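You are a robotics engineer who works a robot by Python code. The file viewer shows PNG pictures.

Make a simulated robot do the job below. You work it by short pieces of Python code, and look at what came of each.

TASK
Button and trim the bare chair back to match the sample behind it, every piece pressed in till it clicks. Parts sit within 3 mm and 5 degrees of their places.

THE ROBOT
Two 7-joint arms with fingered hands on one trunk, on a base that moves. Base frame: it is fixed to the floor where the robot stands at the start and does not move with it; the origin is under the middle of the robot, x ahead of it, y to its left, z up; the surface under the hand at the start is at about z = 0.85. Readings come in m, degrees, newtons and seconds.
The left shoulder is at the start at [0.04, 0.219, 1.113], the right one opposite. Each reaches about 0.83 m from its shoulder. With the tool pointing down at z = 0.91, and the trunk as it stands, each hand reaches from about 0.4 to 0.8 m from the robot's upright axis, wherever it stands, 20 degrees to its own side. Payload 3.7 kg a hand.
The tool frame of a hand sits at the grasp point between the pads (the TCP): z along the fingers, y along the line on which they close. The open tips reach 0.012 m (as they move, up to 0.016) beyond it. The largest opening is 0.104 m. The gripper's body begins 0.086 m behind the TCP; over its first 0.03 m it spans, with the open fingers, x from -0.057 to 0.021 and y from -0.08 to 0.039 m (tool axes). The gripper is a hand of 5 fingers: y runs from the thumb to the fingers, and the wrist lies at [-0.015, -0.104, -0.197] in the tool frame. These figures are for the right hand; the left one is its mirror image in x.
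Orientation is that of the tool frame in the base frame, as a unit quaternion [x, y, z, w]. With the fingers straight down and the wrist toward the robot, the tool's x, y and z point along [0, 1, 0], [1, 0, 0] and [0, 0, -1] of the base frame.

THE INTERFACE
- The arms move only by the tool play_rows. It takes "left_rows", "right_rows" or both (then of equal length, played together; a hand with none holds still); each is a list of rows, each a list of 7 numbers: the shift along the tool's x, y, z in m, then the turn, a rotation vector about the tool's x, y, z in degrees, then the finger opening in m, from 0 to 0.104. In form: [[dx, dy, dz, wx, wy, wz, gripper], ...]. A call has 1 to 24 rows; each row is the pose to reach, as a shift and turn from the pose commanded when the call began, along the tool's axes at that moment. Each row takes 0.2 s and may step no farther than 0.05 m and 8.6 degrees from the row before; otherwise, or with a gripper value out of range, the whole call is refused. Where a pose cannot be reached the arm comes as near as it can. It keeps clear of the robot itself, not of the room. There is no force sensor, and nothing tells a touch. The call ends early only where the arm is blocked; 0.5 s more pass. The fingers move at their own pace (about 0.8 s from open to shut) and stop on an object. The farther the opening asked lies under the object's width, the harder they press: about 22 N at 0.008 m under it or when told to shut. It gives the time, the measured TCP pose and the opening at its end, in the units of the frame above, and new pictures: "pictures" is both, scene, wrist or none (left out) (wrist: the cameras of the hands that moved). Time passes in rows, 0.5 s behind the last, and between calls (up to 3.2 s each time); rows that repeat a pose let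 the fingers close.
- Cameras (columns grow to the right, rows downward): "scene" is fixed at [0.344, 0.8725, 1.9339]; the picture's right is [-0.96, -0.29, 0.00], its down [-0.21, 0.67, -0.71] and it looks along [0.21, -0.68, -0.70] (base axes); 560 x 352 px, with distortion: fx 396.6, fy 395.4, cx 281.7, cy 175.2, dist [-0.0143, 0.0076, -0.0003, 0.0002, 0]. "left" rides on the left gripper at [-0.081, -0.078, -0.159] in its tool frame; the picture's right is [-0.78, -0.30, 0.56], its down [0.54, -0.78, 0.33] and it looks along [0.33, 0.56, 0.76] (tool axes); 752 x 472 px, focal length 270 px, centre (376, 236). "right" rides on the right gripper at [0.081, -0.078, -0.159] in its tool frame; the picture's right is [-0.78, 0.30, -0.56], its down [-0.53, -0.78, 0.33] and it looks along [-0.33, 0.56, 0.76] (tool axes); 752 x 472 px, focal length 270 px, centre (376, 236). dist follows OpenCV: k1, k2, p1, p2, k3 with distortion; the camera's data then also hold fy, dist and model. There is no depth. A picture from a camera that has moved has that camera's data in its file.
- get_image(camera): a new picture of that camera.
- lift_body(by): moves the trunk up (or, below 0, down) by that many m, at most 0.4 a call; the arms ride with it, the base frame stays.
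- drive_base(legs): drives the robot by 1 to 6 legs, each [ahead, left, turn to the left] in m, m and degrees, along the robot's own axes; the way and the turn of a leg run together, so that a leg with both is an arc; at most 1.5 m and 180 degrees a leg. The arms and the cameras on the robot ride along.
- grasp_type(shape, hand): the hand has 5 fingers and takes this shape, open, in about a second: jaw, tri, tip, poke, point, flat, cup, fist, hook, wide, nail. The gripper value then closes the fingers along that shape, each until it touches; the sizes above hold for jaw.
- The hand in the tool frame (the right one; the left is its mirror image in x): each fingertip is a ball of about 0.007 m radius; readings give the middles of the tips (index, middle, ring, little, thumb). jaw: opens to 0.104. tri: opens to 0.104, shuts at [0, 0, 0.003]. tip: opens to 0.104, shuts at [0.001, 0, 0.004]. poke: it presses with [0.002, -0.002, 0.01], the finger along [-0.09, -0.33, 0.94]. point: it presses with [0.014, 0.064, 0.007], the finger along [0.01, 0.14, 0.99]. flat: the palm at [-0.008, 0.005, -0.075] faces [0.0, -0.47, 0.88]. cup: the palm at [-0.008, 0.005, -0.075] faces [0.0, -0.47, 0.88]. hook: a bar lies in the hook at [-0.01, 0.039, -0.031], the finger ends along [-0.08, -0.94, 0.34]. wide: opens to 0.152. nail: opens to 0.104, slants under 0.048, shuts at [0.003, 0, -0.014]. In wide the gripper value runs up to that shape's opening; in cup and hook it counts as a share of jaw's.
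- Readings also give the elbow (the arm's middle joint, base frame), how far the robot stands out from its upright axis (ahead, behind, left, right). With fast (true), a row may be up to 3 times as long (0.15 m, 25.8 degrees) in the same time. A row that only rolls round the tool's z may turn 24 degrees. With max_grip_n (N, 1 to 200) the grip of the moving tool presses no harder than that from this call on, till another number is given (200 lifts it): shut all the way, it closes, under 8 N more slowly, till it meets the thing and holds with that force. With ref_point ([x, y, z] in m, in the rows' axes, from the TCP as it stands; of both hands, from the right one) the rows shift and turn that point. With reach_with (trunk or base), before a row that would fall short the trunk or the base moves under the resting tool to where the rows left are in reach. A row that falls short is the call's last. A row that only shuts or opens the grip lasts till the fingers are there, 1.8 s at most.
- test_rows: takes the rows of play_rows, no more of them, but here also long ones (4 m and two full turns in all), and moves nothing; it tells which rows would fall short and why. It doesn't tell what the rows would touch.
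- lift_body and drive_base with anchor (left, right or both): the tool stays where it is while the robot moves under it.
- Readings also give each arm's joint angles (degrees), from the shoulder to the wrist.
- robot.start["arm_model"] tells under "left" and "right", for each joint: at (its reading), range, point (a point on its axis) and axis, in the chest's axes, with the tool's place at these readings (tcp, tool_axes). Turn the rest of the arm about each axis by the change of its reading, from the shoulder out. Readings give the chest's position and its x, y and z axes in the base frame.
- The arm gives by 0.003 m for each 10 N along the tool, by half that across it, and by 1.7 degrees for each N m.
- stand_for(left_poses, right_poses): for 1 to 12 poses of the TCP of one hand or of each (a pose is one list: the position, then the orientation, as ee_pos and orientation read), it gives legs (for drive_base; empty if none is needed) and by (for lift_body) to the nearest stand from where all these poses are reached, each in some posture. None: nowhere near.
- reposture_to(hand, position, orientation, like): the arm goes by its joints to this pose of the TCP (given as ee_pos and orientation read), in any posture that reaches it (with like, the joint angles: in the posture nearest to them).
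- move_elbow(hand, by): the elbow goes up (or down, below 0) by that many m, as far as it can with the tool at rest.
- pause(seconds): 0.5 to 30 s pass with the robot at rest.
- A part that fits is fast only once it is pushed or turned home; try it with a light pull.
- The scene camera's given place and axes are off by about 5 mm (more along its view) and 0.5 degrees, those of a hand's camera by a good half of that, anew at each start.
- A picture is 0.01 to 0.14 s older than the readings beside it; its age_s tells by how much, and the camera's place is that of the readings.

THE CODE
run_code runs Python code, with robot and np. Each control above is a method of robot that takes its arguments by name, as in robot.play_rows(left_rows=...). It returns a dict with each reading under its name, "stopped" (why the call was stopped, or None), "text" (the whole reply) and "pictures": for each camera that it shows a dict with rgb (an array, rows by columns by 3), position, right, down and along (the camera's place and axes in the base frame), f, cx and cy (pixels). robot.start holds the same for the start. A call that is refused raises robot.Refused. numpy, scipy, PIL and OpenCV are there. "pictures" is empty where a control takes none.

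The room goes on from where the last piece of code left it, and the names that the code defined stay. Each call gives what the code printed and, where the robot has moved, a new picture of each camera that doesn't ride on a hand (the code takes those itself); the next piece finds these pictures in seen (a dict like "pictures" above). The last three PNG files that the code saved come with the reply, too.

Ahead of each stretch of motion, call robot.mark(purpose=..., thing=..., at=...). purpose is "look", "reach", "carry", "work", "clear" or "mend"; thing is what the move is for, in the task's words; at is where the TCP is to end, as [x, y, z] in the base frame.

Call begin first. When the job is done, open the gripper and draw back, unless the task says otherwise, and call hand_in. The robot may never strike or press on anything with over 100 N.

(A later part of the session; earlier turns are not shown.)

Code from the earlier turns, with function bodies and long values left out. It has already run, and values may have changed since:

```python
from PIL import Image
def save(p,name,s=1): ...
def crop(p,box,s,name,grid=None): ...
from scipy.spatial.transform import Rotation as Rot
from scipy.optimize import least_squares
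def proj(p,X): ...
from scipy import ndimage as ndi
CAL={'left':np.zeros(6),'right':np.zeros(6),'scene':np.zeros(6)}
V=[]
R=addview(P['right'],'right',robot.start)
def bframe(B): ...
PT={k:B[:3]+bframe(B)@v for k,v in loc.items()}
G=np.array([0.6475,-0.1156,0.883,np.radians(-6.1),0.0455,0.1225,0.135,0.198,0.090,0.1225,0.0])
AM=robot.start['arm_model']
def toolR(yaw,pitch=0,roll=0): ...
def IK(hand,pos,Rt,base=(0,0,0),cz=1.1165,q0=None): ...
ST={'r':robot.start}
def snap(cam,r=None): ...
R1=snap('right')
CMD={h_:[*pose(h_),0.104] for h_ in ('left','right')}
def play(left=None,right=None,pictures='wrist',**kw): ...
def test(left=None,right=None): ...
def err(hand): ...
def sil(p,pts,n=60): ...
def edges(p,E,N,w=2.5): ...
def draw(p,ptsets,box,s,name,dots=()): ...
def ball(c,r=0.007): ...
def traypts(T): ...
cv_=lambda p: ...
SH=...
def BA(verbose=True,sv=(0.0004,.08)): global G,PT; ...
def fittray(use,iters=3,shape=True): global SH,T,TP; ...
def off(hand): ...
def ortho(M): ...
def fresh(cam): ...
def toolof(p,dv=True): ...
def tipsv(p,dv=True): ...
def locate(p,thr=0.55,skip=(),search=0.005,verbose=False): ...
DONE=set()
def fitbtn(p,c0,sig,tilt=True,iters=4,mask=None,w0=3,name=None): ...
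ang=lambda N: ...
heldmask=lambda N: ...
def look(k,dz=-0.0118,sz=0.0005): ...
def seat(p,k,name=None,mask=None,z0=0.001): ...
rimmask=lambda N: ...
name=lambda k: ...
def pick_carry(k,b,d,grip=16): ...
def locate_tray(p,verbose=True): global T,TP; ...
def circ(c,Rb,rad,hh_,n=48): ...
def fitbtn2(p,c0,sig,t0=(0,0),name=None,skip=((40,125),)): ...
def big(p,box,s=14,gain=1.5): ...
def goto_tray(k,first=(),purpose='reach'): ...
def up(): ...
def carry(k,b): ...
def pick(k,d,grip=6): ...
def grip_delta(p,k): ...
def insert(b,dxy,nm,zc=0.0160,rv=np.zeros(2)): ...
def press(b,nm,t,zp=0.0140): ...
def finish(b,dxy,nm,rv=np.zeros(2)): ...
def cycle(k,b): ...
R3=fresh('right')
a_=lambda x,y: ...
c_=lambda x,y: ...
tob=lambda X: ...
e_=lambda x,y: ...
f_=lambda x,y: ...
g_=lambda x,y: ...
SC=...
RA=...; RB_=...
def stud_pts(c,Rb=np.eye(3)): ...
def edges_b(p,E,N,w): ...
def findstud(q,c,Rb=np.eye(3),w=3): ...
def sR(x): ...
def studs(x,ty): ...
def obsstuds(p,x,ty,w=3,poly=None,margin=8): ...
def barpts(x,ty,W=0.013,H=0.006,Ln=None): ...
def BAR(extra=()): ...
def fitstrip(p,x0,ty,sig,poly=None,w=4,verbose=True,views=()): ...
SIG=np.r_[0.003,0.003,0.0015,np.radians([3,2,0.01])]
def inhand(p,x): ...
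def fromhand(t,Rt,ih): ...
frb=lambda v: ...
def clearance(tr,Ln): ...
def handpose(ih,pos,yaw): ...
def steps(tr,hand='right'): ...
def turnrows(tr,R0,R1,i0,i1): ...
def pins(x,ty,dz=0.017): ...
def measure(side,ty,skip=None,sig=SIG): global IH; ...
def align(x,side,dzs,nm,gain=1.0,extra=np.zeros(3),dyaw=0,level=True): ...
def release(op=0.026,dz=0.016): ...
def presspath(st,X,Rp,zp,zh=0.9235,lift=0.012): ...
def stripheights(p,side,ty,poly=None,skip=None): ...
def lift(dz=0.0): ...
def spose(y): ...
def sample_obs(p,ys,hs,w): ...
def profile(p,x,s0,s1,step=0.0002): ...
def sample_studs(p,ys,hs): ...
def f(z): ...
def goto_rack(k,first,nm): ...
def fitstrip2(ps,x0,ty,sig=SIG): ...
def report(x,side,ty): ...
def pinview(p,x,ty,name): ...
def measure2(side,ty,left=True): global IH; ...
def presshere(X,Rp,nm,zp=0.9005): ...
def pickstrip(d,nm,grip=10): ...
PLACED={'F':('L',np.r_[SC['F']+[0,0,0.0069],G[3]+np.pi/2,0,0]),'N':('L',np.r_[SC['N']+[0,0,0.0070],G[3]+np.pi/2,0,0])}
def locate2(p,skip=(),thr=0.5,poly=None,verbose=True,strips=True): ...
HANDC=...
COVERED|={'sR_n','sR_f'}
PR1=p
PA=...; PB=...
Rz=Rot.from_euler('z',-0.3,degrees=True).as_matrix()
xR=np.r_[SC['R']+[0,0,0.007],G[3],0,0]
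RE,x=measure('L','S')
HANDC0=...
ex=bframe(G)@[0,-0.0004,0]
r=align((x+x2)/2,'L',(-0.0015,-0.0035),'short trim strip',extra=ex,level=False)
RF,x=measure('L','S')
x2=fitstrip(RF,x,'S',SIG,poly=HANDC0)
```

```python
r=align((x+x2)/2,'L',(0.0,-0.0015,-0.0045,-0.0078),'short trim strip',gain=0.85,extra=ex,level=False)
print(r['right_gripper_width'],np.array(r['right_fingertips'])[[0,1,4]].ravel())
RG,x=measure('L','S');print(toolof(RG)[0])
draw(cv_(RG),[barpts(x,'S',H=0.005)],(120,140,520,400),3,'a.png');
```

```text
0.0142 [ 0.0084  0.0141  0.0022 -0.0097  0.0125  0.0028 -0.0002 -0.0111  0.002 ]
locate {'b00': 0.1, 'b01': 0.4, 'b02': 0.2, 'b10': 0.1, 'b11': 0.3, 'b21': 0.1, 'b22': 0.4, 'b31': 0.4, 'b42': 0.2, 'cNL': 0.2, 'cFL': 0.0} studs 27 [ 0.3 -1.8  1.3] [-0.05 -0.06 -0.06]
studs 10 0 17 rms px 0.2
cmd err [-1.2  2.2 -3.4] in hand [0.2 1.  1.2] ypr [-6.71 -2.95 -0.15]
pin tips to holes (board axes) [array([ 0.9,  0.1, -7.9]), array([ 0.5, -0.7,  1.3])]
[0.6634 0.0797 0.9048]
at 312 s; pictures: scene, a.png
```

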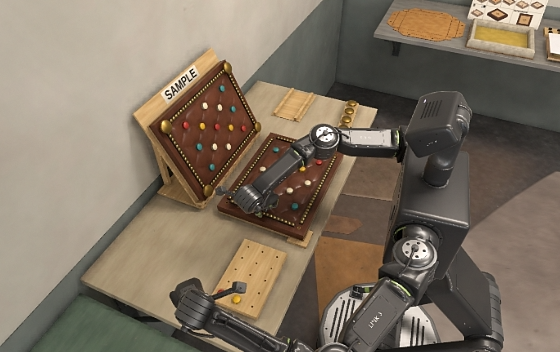

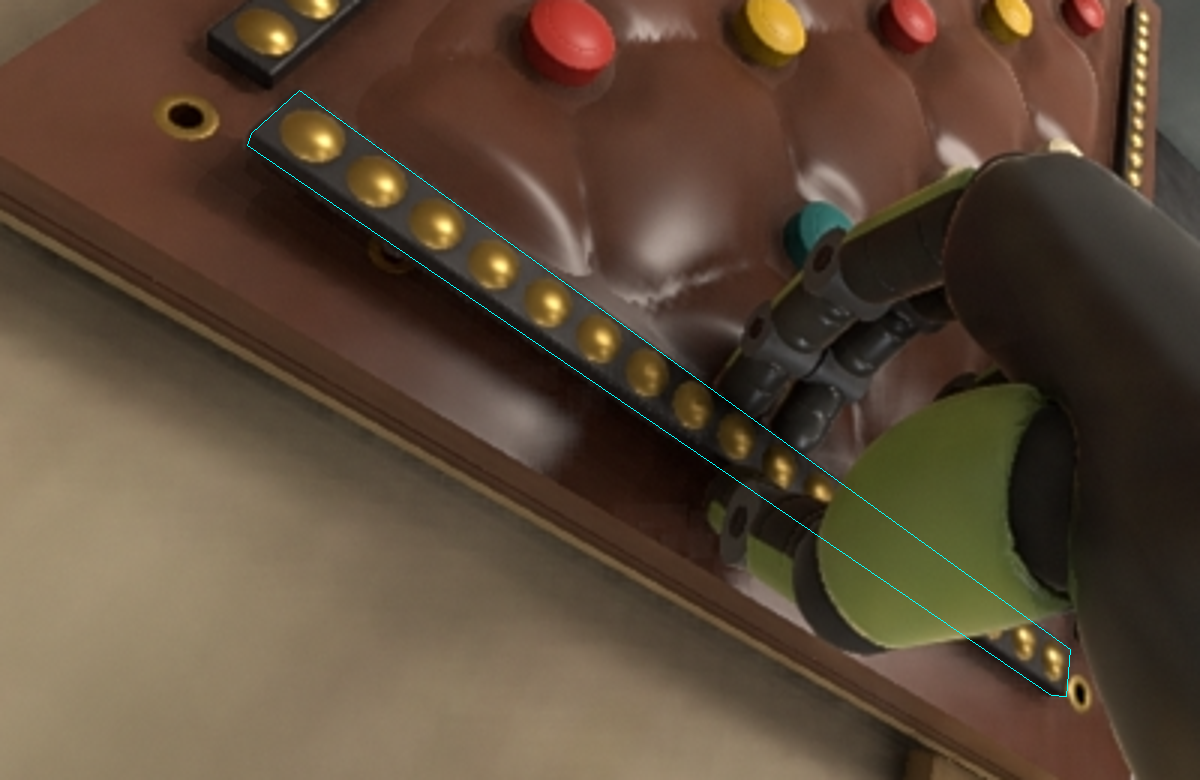

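```python
uv=proj(cv_(RG),PT['sL_f'])[0].astype(int)
im=draw(cv_(RG),[circ(pins(x,'S')[1],sR(x),0.0022,0),circ(PT['sL_f'],np.eye(3),0.003,0),circ(PT['sL_f'],np.eye(3),0.006,0)],(uv[0]-20,uv[1]-20,uv[0]+20,uv[1]+20),18,None)
im2=draw(cv_(RG),[],(uv[0]-20,uv[1]-20,uv[0]+20,uv[1]+20),18,None)
a=np.hstack([np.array(im),np.array(im2)]).astype(float);Image.fromarray(np.clip((a/255)**0.6*255*1.3,0,255).astype(np.uint8)).save('a.png')
q=cv_(RG);print('px per mm board x,y',[(proj(q,PT['sL_f']+bframe(G)[:,i]*0.001)-proj(q,PT['sL_f']))[0].round(2) for i in range(3)])
x2=fitstrip(RG,x,'S',SIG,poly=HANDC0);report(x2,'L','S')
```

```text
px per mm board x,y [array([-1.42, -0.92]), array([-0.93,  1.12]), array([ 0.35, -0.63])]
studs 8 8 17 rms px 0.1
pin tips to holes (board axes) [array([ 0.6,  0.9, -5.7]), array([ 0.3, -0.9,  0.8])]
at 312 s; pictures: a.png
```

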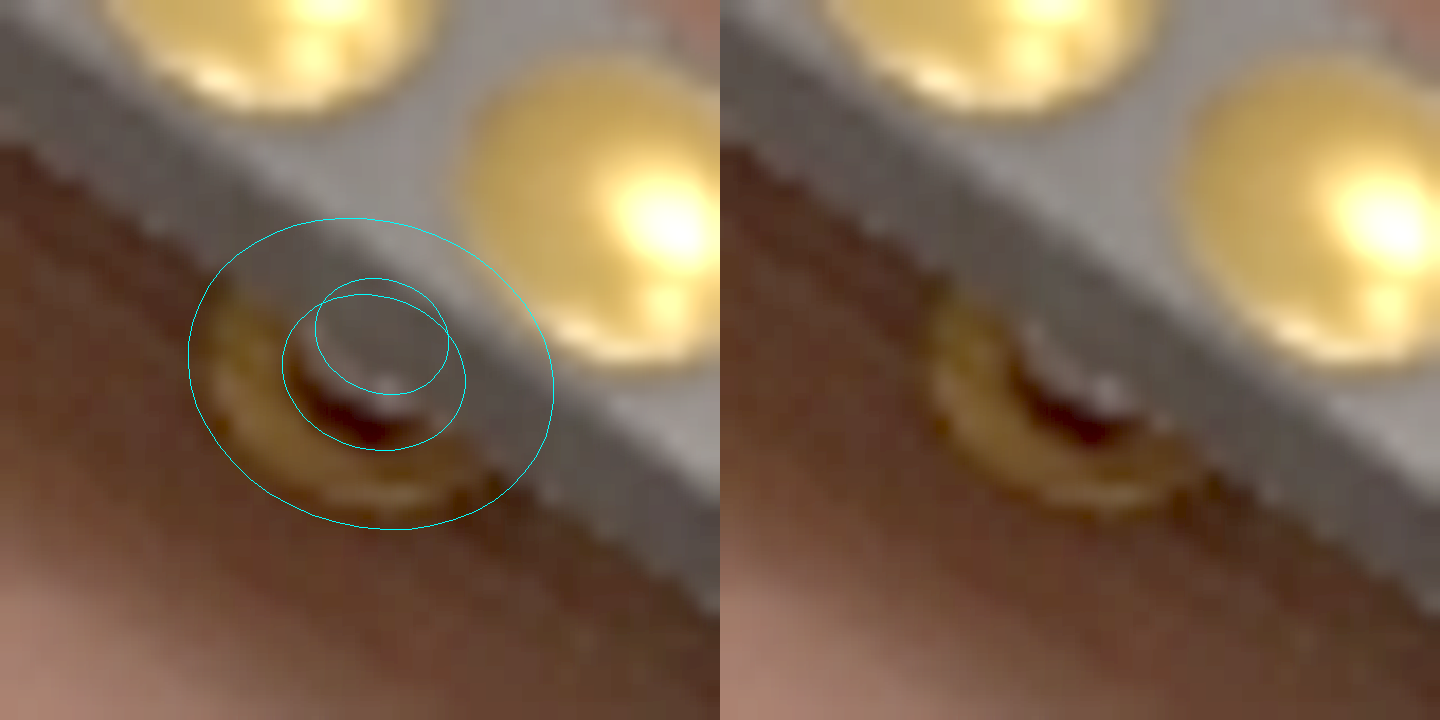

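```python
c,Rc,g=CMD['right'];Bx=bframe(G)
def about(c,Rc,pt,rv,dt=np.zeros(3)):
    dR=Rot.from_rotvec(rv).as_matrix();off_=c-toolof(RG)[0];pt=pt+off_
    return (pt+dR@(c-pt)+dt,dR@Rc,0.0)
a1=about(c,Rc,PT['sL_n'],[0,0,0.0009/0.18],Bx@[-0.0005,0,0])
piv=SC['L']+Bx@[-0.045,0,0.005]
a2=about(a1[0],a1[1],piv,Bx[:,1]*np.radians(1.2));a3=about(a1[0],a1[1],piv,Bx[:,1]*np.radians(2.4))
robot.mark(purpose='carry',thing='short trim strip',at=list(map(float,a3[0])))
r=play(right=[a1,a2,a3])
print(r['right_gripper_width'],np.array(r['right_fingertips'])[[0,1,4]].ravel())
RH,x=measure('L','S');print(toolof(RH)[0]);x2=fitstrip(RH,x,'S',SIG,poly=HANDC0);report(x2,'L','S')
draw(cv_(RH),[barpts(x,'S',H=0.005)],(120,140,520,400),3,'a.png');
```

```text
0.0142 [ 0.0084  0.0141  0.0022 -0.0097  0.0125  0.0028  0.0007 -0.011   0.0017]
locate {'b00': 0.1, 'b01': 0.3, 'b02': 0.2, 'b10': 0.1, 'b11': 0.2, 'b21': 0.3, 'b22': 0.2, 'b31': 0.2, 'b42': 0.3, 'cFL': 0.0} studs 22 [-0.3 -0.5  0.2] [-0.01 -0.05 -0.04]
studs 10 0 17 rms px 0.23
cmd err [-1.2  2.7 -3.6] in hand [0.3 1.1 1.3] ypr [-6.57  0.15 -0.03]
pin tips to holes (board axes) [array([-0.2,  0.7, -5.3]), array([-0.4,  0.4, -5.8])]
[0.6633 0.0806 0.9027]
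studs 8 8 17 rms px 0.12
pin tips to holes (board axes) [array([-0.4,  1.6, -3. ]), array([-0.6,  0.2, -6.3])]
at 313 s; pictures: scene, a.png
```

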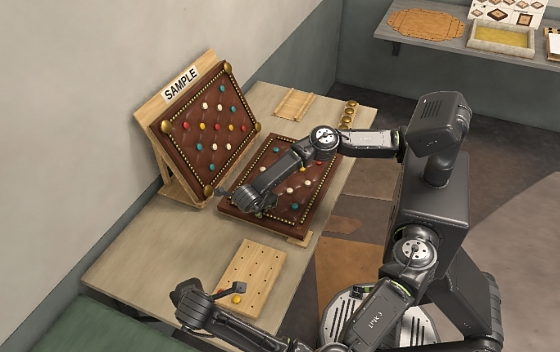

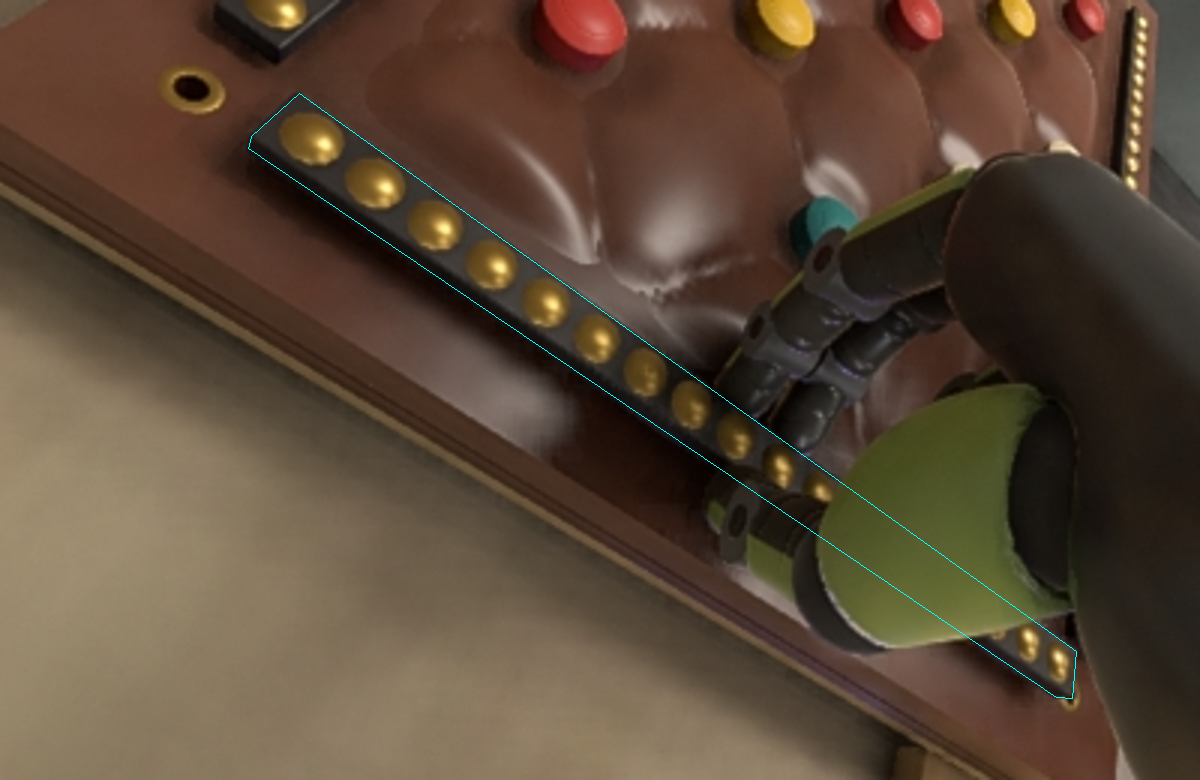

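```python
tr=release()+presshere(SC['L']+bframe(G)@[0.001,-0.0035,0],toolR(-91,-1),'short trim strip',zp=0.9005)
print(test(right=tr).split('\n')[0])
r=play(right=tr,max_grip_n=12);print(err('right'))
p=snap('right');x=stripheights(p,'L','S');print(toolof(p)[0]);PL1=p
draw(cv_(p),[barpts(x,'S',H=0.005)],(120,140,520,400),3,'a.png');
```

```text
every row is in reach
right at [0.6645 0.0791 0.9112] err mm [ 0.1  3.8 10.7] deg [-0.38 -0.69  0.09] w 0.0
locate {'b00': 0.2, 'b01': 0.2, 'b02': 0.2, 'b10': 0.1, 'b11': 0.3, 'b21': 0.1, 'b22': 0.4, 'b31': 0.3, 'b42': 0.2, 'cNL': 0.1, 'cFL': 0.0} studs 30 [-0.4 -1.2  0.4] [-0.04 -0.08  0.03]
studs 11 0 17 rms px 0.08
bar top over holes (board axes) [array([0.3, 0.5, 7.9]), array([0.1, 0.6, 7.2])]
[0.6638 0.0778 0.9108]
at 317 s; pictures: scene, a.png
```

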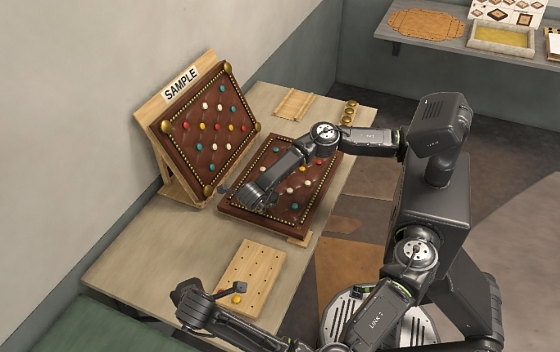

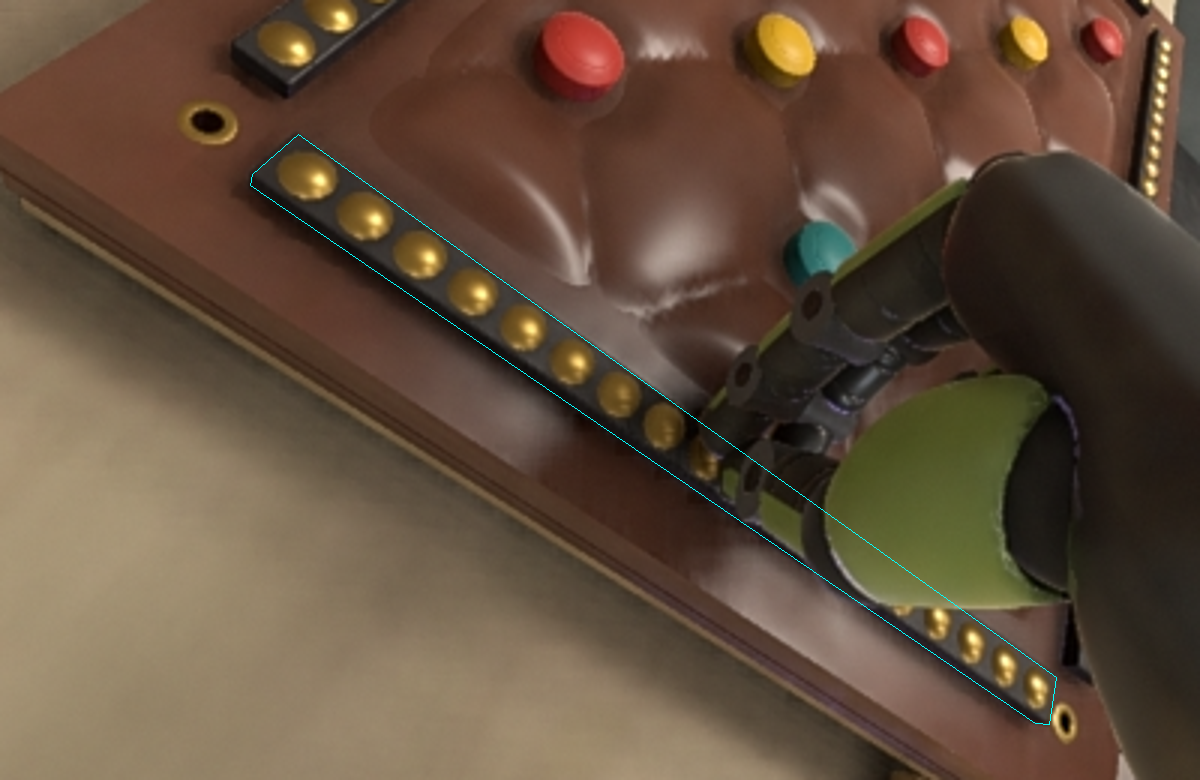

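```python
COVERED|={'sL_n','sL_f'};PLACED['L']=('S',np.r_[SC['L']+bframe(G)@[0.0001,0.0003,0.0070],G[3],0,0])
crop(PR1,(370,60,470,215),7,'a.png',10)
crop(PB,(0,50,130,170),7,'b.png',10)
crop(PA,(235,10,305,90),10,'c.png',10)
```

```text
at 317 s; pictures: a.png, b.png, c.png
```

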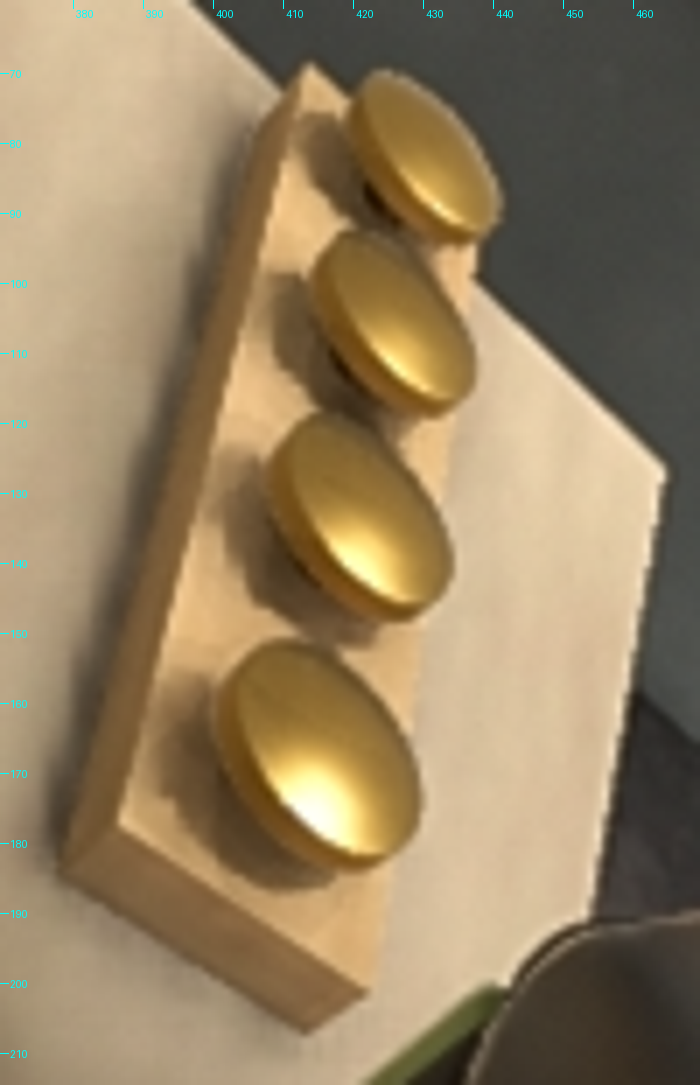

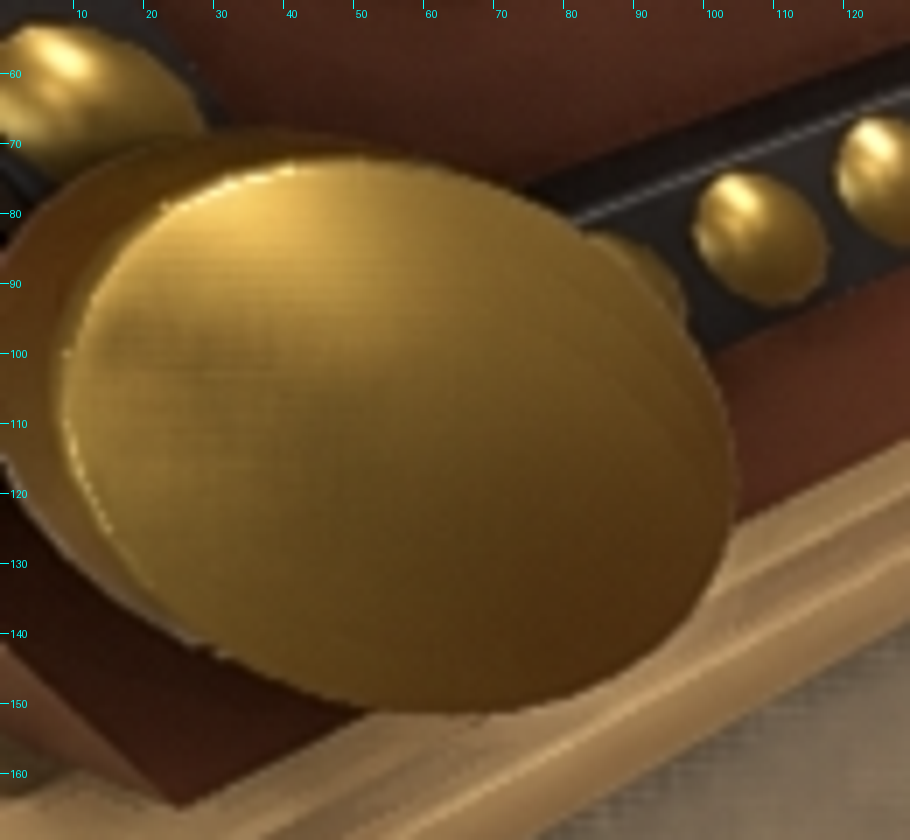

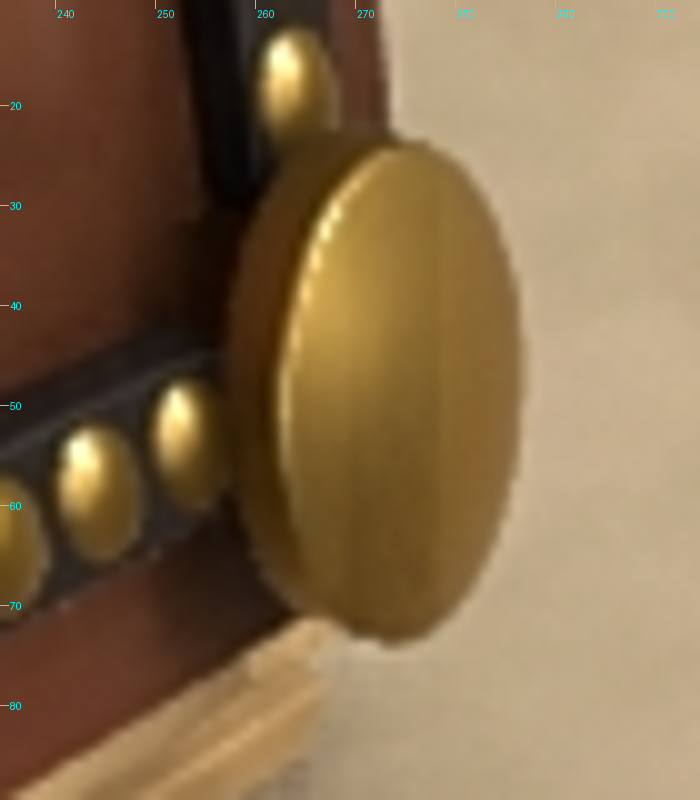

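```python
BS=globals().get('BS');print(BS, CAL, SH)
for n in ['PR1','R3','R1','R','RA','RB_','PA','PB']:
    p=globals().get(n)
    if isinstance(p,dict) and 'rgb' in p: print(n,p['cam'],p['id'],p['position'].round(3),p['along'].round(2),proj(cv_(p),np.array([[0.494,-0.478,0.883],[0.4897,-0.673,0.883]])).round(0).tolist())
    else: print(n,type(p))
print(len(V), V[0].keys() if isinstance(V[0],dict) else type(V[0]))
S_=fresh('scene');save(S_,'s.png',2)
```

```text
[array([ 0.494, -0.478,  0.88 ]), array([ 0.4925, -0.543 ,  0.88  ]), array([ 0.491, -0.608,  0.88 ]), array([ 0.4897, -0.673 ,  0.88  ])] {'left': array([ 0.0008, -0.0001, -0.0029, -0.0045,  0.0054,  0.0055]), 'right': array([-0.0004, -0.0038,  0.0039, -0.0042, -0.001 ,  0.0014]), 'scene': array([-0.0002,  0.0017,  0.0012, -0.0049, -0.0032, -0.0049])} [0.0113 0.0084 0.0095]
PR1 right 120 [ 0.62  -0.226  1.068] [-0.39 -0.53 -0.75] [[415.0, 166.0], [431.0, 82.0]]
R3 right 77 [ 0.58  -0.546  1.239] [ 0.26 -0.59 -0.76] [[67.0, 502.0], [311.0, 409.0]]
R1 right 4 [ 0.454 -0.255  1.289] [ 0.56 -0.33 -0.76] [[348.0, 387.0], [439.0, 429.0]]
R right 2 [ 0.376 -0.107  1.289] [ 0.56 -0.33 -0.76] [[428.0, 368.0], [495.0, 405.0]]
RA right 80 [ 0.767 -0.469  1.13 ] [-0.4  -0.53 -0.75] [[449.0, 422.0], [458.0, 266.0]]
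RB_ right 82 [ 0.845 -0.467  1.133] [-0.4  -0.53 -0.75] [[494.0, 432.0], [492.0, 285.0]]
PA right 123 [ 0.747 -0.056  1.107] [-0.35 -0.58 -0.74] [[470.0, 172.0], [475.0, 116.0]]
PB right 124 [0.747 0.159 1.108] [-0.36 -0.57 -0.74] [[474.0, 109.0], [477.0, 73.0]]
132 dict_keys(['position', 'right', 'down', 'along', 'f', 'cx', 'cy', 'fy', 'dist', 'model', 'age_s', 'rgb', 'cam', 'id'])
at 317 s; pictures: s.png
```

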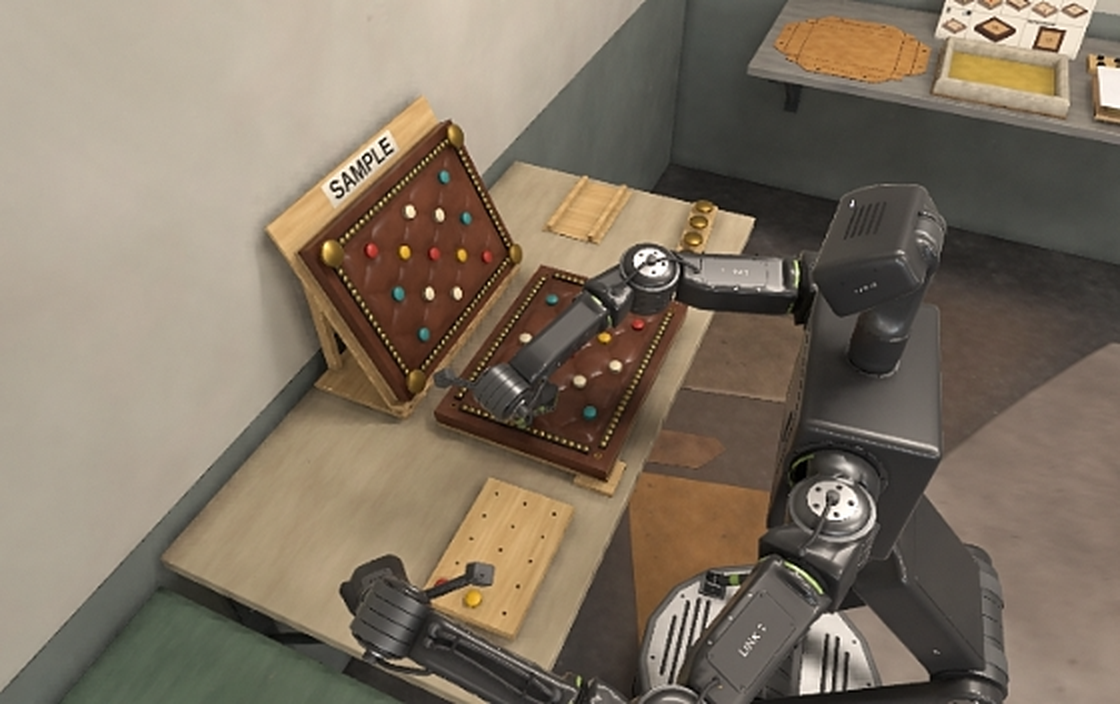

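```python
def cropat(p,X,hw,s):
    uv=proj(cv_(p),X)[0];box=(int(uv[0]-hw),int(uv[1]-hw),int(uv[0]+hw),int(uv[1]+hw))
    return big(p,box,s,1.2),box
ims=[]
for p,i in ((PR1,0),(PR1,1),(RA,0),(RA,1),(RB_,1),(R3,3)):
    a,box=cropat(p,BS[i]+[0,0,0.002],40,5);ims.append(a);print(box)
Image.fromarray(np.vstack([np.hstack(ims[:3]),np.hstack(ims[3:])])).save('a.png')
save(PR1,'b.png',1.5);save(RA,'c.png',1.5)
```

```text
(374, 126, 454, 206)
(381, 93, 461, 173)
(408, 381, 488, 461)
(412, 318, 492, 398)
(452, 333, 532, 413)
(270, 368, 350, 448)
at 317 s; pictures: a.png, b.png, c.png
```

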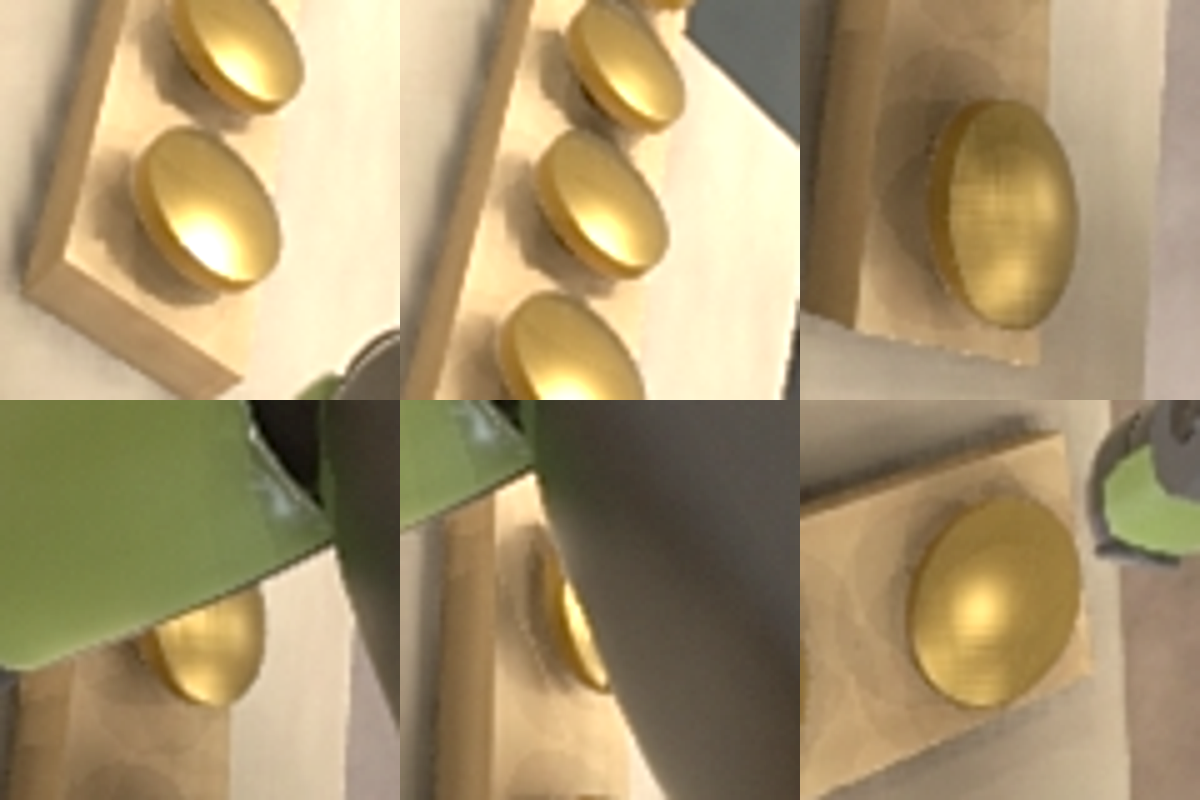

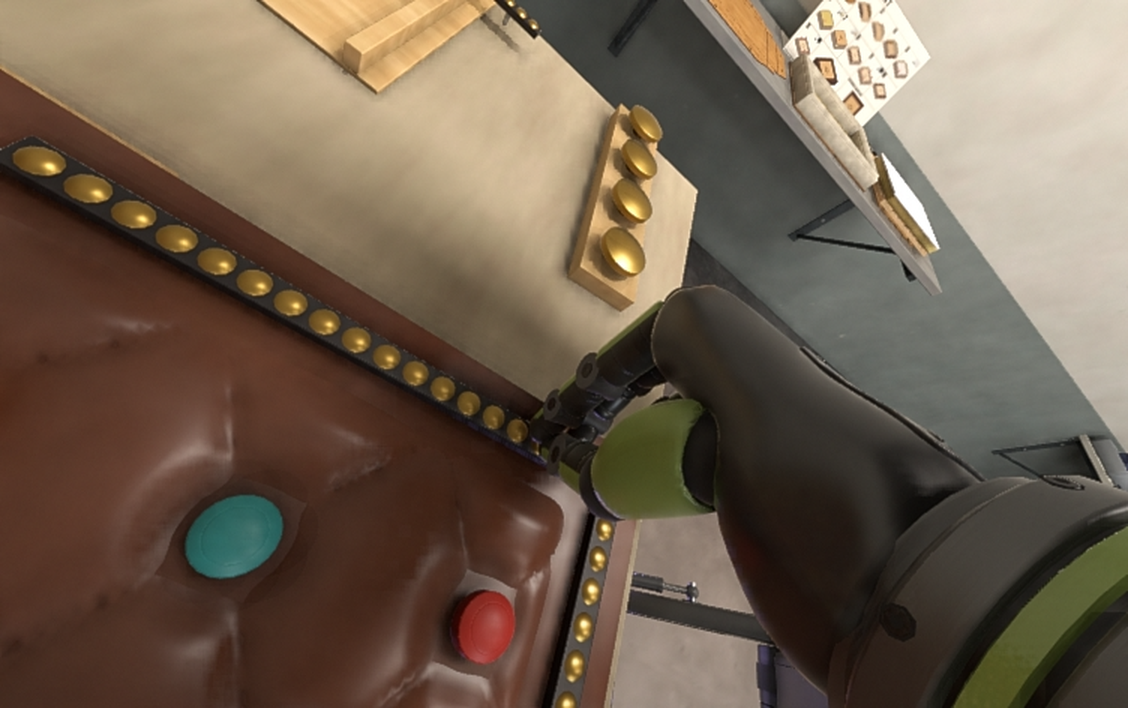

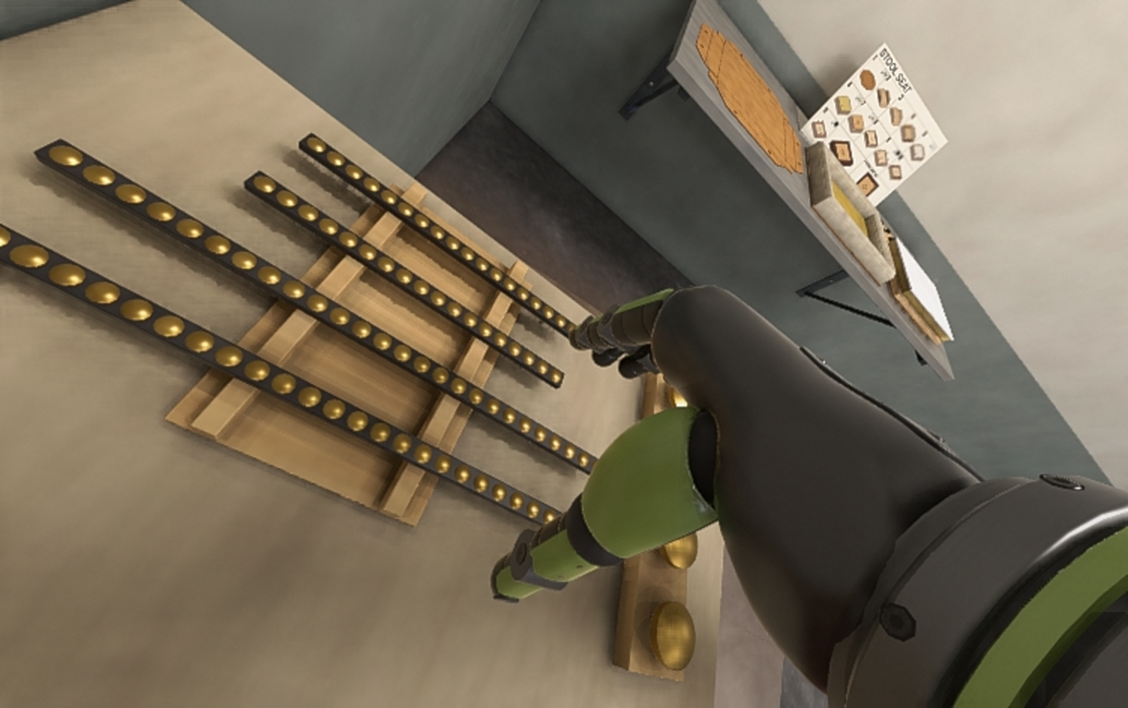

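```python
def boss_pts(c,sh,Rb=np.eye(3)):
    rad,h1,h2=sh
    a=np.linspace(0,2*np.pi,64,endpoint=False);cs=np.c_[np.cos(a),np.sin(a)]
    pts=[np.c_[cs*rad,np.zeros(64)],np.c_[cs*rad,np.full(64,h1)]]
    for f in (0.97,0.9,0.8,0.6,0.3): pts.append(np.c_[cs*rad*f,np.full(64,h1+(h2-h1)*np.sqrt(1-f*f))])
    return np.vstack(pts)@Rb.T+c
OB=[(PR1,0),(PR1,1),(PR1,2),(PR1,3),(RA,0),(R3,3),(R1,0),(R1,1),(R1,2),(R1,3),(R,0),(R,1),(R,2),(R,3),(PA,0),(PA,1)]
xb=np.r_[np.array(BS)[:,:2].ravel(),0.879,0.0205,0.005,0.009]
def tiles(OB,xb,s=4,hw=35,nc=6):
    ims=[]
    for p,i in OB:
        c=np.r_[xb[2*i:2*i+2],xb[8]];q=cv_(p);uv=proj(q,c+[0,0,.004])[0]
        ims.append(np.array(draw(q,[boss_pts(c,xb[9:12])],(int(uv[0]-hw),int(uv[1]-hw),int(uv[0]-hw)+2*hw,int(uv[1]-hw)+2*hw),s,None)))
    while len(ims)%nc: ims.append(ims[0]*0)
    return Image.fromarray(np.vstack([np.hstack(ims[i:i+nc]) for i in range(0,len(ims),nc)]))
tiles(OB,xb).save('a.png')
```

```text
at 317 s; pictures: a.png
```

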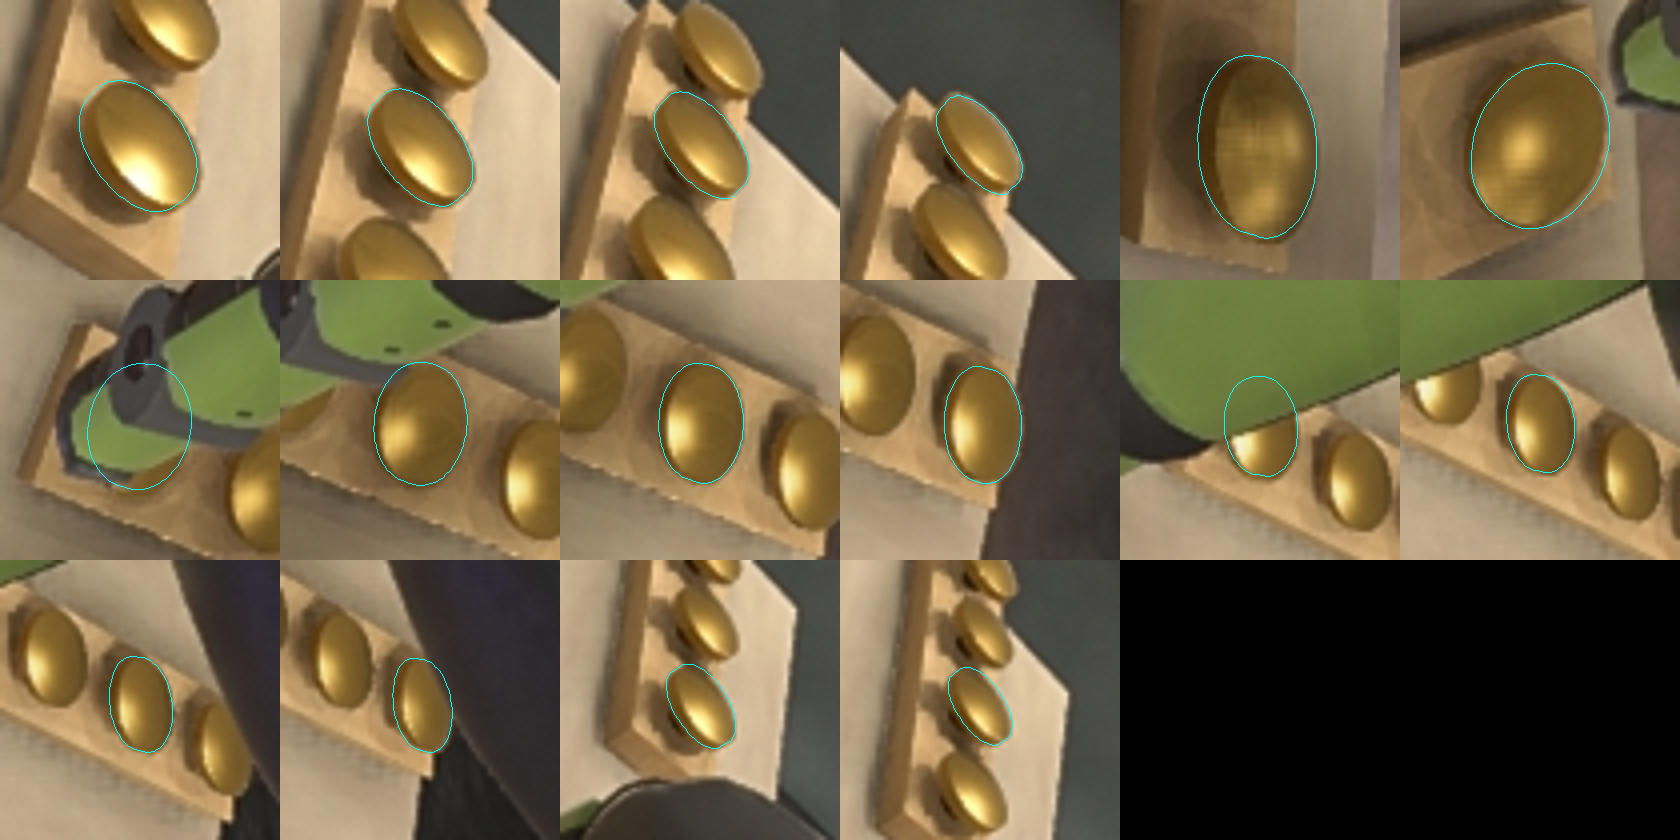

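```python
OB=[(PR1,0),(PR1,1),(PR1,2),(PR1,3),(RA,0),(R3,3),(R1,1),(R1,2),(R1,3),(R,1),(R,2),(PA,0),(PA,1)]
def edges_c(p,E,N,w):
    # chroma edges (ignores shadows mostly)
    t=np.arange(-w-1,w+1.01,0.25);xy=E[:,None]+t[None,:,None]*N[:,None]
    f=V[p['id']]['rgb'].astype(float)+4;ch=np.log(f[...,1]/f[...,2])*60
    L_=np.log(f.sum(2))*15
    v=np.stack([ndi.map_coordinates(a,[xy[...,1],xy[...,0]],order=1,mode='nearest') for a in (ch,L_)],-1)
    g=np.linalg.norm(ndi.gaussian_filter1d(v,2,axis=1,order=1),axis=2)*4
    g=g[:,4:-4];t=t[4:-4];gw=g*np.exp(-0.5*(t/(w*0.9))**2)
    i=gw.argmax(1);m=(np.abs(t[None]-t[i][:,None])<=0.76)*g**3
    return E+((m*t).sum(1)/m.sum(1))[:,None]*N,g[np.arange(len(i)),i]
for ef in (edges,edges_c):
    x=np.r_[xb,np.zeros(2*len(OB))]
    for it in range(4):
        D=[]
        for j,(p,i) in enumerate(OB):
            q=cv_(p);E,N=sil(q,boss_pts(np.r_[x[2*i:2*i+2],x[8]],x[9:12]),40);e,g=ef(q,E+x[12+2*j:14+2*j],N,2 if it<2 else 1.2);D.append((q,i,e,N,np.minimum(g/10,1)))
        def f(x):
            return np.concatenate([((sil(q,boss_pts(np.r_[x[2*i:2*i+2],x[8]],x[9:12]),40)[0]+x[12+2*j:14+2*j]-e)*N).sum(1)*w/0.5 for j,(q,i,e,N,w) in enumerate(D)]+[x[12:]/0.3])
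        s=least_squares(f,x,x_scale=np.r_[[0.001]*12,[1]*(2*len(OB))],loss='soft_l1');x=s.x
    print(x[:8].reshape(4,2),x[8:12]*1000,x[12:].round(1),np.sqrt((s.fun**2).mean())*.5)
xb=x[:12].copy();tiles(OB,xb,5,30,5).save('a.png')
```

```text
[[ 0.4932 -0.4772]
 [ 0.4918 -0.5441]
 [ 0.491  -0.6087]
 [ 0.4907 -0.6734]] [879.3562  20.7223   4.6921   8.1203] [ 0.5 -0.2 -0.1  0.4 -0.2  0.2  0.2  0.   0.   0.1 -0.8 -0.2  0.4 -0.   0.  -0.   0.3  0.4  0.1  0.2  0.1  0.2 -0.3 -0.1 -0.6  0.3] 0.34890605873490516
[[ 0.4935 -0.4771]
 [ 0.4916 -0.5434]
 [ 0.491  -0.6081]
 [ 0.4907 -0.6712]] [880.2301  20.7493   3.6333  -6.1733] [ 0.8 -0.3 -0.  -0.2 -0.1 -0.2 -0.2 -0.  -0.1  0.1 -0.1 -0.3 -0.2  0.1 -0.1  0.   0.2  0.5 -0.1  0.1 -0.   0.1 -0.3  0.  -0.8  0.1] 0.289497439216067
at 317 s; pictures: a.png
```

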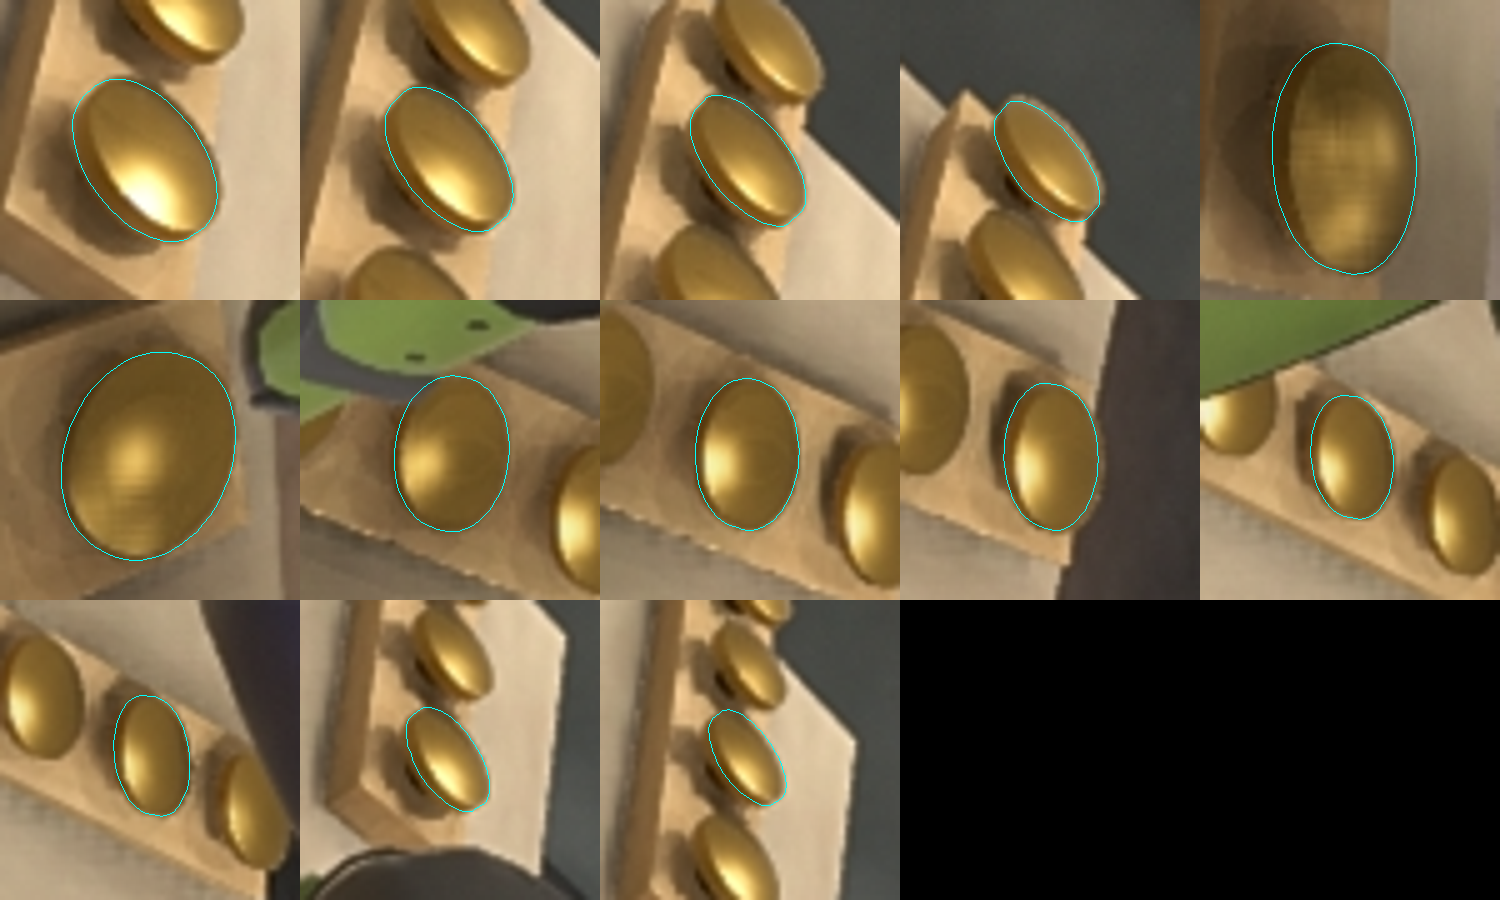

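```python
SHB=np.array([0.0207,0.0047,0.0085])
BC=[np.array([0.4933,-0.4772,0.8796]),np.array([0.4918,-0.5436,0.8796]),np.array([0.491,-0.6084,0.8796]),np.array([0.4905,-0.673,0.8796])]
r=ST['r'];print([k for k in r.keys()]);print(AM['right']['range'])
qn=[v for k,v in r.items() if 'right' in k and 'joint' in k][0];print(qn)
print({k:v for k,v in r.items() if 'tips' in k or 'chest' in k or 'base' in k})
B0=(0.1595,0.0695,-0.4)
for i in (0,1,2,3):
    for yaw in (-20,-35,-50,-65):
        print(i,yaw,IK('right',BC[i]+[0,0,.006],toolR(yaw),B0,q0=qn))
for k in ('cFL','cNL','cFR','cNR'):
    for yaw in (30,10,-10,-30,-50,-70):
        print(k,yaw,IK('right',PT[k]+[0,0,.016],toolR(yaw),B0,q0=qn))
L_=fresh('left');save(L_,'a.png',1.5)
R_=fresh('right');save(R_,'b.png',1.5)
```

```text
['stopped', 'text', 'time_s', 'left_ee_pos', 'left_orientation', 'left_gripper_width', 'left_shape', 'left_fingertips', 'left_joint angles', 'left_elbow', 'right_ee_pos', 'right_orientation', 'right_gripper_width', 'right_shape', 'right_fingertips', 'right_joint angles', 'right_elbow', "right joints allow a turn about the tool's z of", 'trunk travel left (down, up)', 'robot x, y, heading', 'stands out', 'chest position', 'chest axes', 'pictures']
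[[-66.0, 170.0], [-23.0, 147.0], [-147.0, 147.0], [2.0, 144.0], [-164.0, 164.0], [-115.0, 115.0], [-172.0, 172.0]]
[94.8, -12.1, -103.5, 53.6, -95.1, 115.7, -27.7]
{'left_fingertips': [[-0.0074, 0.0024, 0.0029], [0.0097, 0.0014, 0.0032], [0.0248, -0.0043, -0.0652], [0.0367, -0.0049, -0.071], [0.0003, -0.0044, 0.0027]], 'right_fingertips': [[0.0087, 0.003, 0.0045], [-0.0079, 0.0021, 0.0027], [-0.0247, -0.0063, -0.0628], [-0.0367, -0.0067, -0.0695], [0.0004, -0.0019, 0.0014]], 'chest position': [0.1597, 0.0707, 1.1245], 'chest axes': [[1.0, -0.0035, 0.0002], [0.0035, 1.0, 0.0009], [-0.0002, -0.0009, 1.0]]}
0 -20 (array([  72.,  111.,  -84.,  115., -108.,   44., -147.]), 0.0)
0 -35 (array([  86.,  109.,  -93.,  118., -122.,   58., -126.]), 0.0)
0 -50 (array([  71.,  106.,  -81.,  120., -127.,   66., -104.]), 0.0)
0 -65 (array([  74.,  101.,  -83.,  120., -129.,   80.,  -89.]), 0.0)
1 -20 (array([  70.,  110.,  -83.,  101.,  -95.,   41., -165.]), 0.0)
1 -35 (array([  74.,  109.,  -85.,  105., -112.,   49., -138.]), 0.0)
1 -50 (array([  99.,  107., -103.,  108., -125.,   65., -122.]), 0.0)
1 -65 (array([  75.,  103.,  -84.,  109., -127.,   71., -100.]), 0.0)
2 -20 (array([  66.,  107.,  -81.,   89.,  -90.,   39., -172.]), 13.0)
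2 -35 (array([  79.,  106.,  -89.,   90., -102.,   46., -154.]), 0.0)
2 -50 (array([  79.,  105.,  -88.,   94., -115.,   54., -131.]), 0.0)
2 -65 (array([  65.,  102.,  -77.,   95., -121.,   62., -110.]), 0.0)
3 -20 (array([  55.,  104.,  -74.,   79.,  -90.,   35., -172.]), 34.7)
3 -35 (array([  78.,  101.,  -88.,   72.,  -90.,   45., -172.]), 0.6)
3 -50 (array([  67.,  101.,  -79.,   77., -104.,   47., -145.]), 0.0)
3 -65 (array([  71.,   99.,  -81.,   79., -116.,   57., -124.]), 0.0)
cFL 30 (array([  97.,   13., -106.,   63.,  -92.,   46., -155.]), 0.0)
cFL 10 (array([  96.,   10., -104.,   66., -109.,   56., -125.]), 0.0)
cFL -10 (array([  96.,    5., -103.,   63., -115.,   69., -105.]), 0.0)
cFL -30 (array([  96.,   -3., -105.,   53., -113.,   79.,  -90.]), 0.0)
cFL -50 (array([  93.,  -13., -105.,   34., -112.,   89.,  -82.]), 0.0)
cFL -70 (array([  89.,  -23.,  -90.,   13., -126.,   95.,  -76.]), 12.9)
cNL 30 (array([ 100.,   22., -102.,  127., -125.,   70.,  -96.]), 0.0)
cNL 10 (array([ 108.,   13., -108.,  126., -120.,   78.,  -71.]), 0.0)
cNL -10 (array([ 113.,    4., -111.,  121., -110.,   84.,  -52.]), 0.0)
cNL -30 (array([ 115.,   -2., -112.,  113.,  -98.,   89.,  -37.]), 0.0)
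cNL -50 (array([ 115.,   -7., -112.,  105.,  -86.,   94.,  -25.]), 0.0)
cNL -70 (array([ 114.,  -10., -113.,   95.,  -76.,   98.,  -14.]), 0.0)
cFR 30 (array([ 114.,   59., -130.,   86.,  -90.,   33., -172.]), 46.5)
cFR 10 (array([  97.,   60., -102.,   77.,  -90.,   48., -172.]), 0.4)
cFR -10 (array([  92.,   60.,  -95.,   83., -112.,   57., -140.]), 0.0)
cFR -30 (array([  94.,   56.,  -98.,   84., -121.,   67., -114.]), 0.0)
cFR -50 (array([  97.,   50., -104.,   81., -121.,   78.,  -94.]), 0.0)
cFR -70 (array([ 100.,   42., -109.,   73., -116.,   87.,  -78.]), 0.0)
cNR 30 (array([  10.,  124.,  -37.,  135.,  -90.,   13., -172.]), 16.7)
cNR 10 (array([  78.,  106.,  -83.,  137., -107.,   50., -152.]), 0.0)
cNR -10 (array([  93.,  103.,  -95.,  143., -123.,   66., -123.]), 0.0)
cNR -30 (array([  44.,   96.,  -48.,  144., -126.,   79.,  -95.]), 5.9)
cNR -50 (array([  74.,   85.,  -77.,  144., -127.,  101.,  -75.]), 2.5)
cNR -70 (array([ 105.,   76., -109.,  140., -119.,  110.,  -50.]), 0.0)
at 317 s; pictures: a.png, b.png
```

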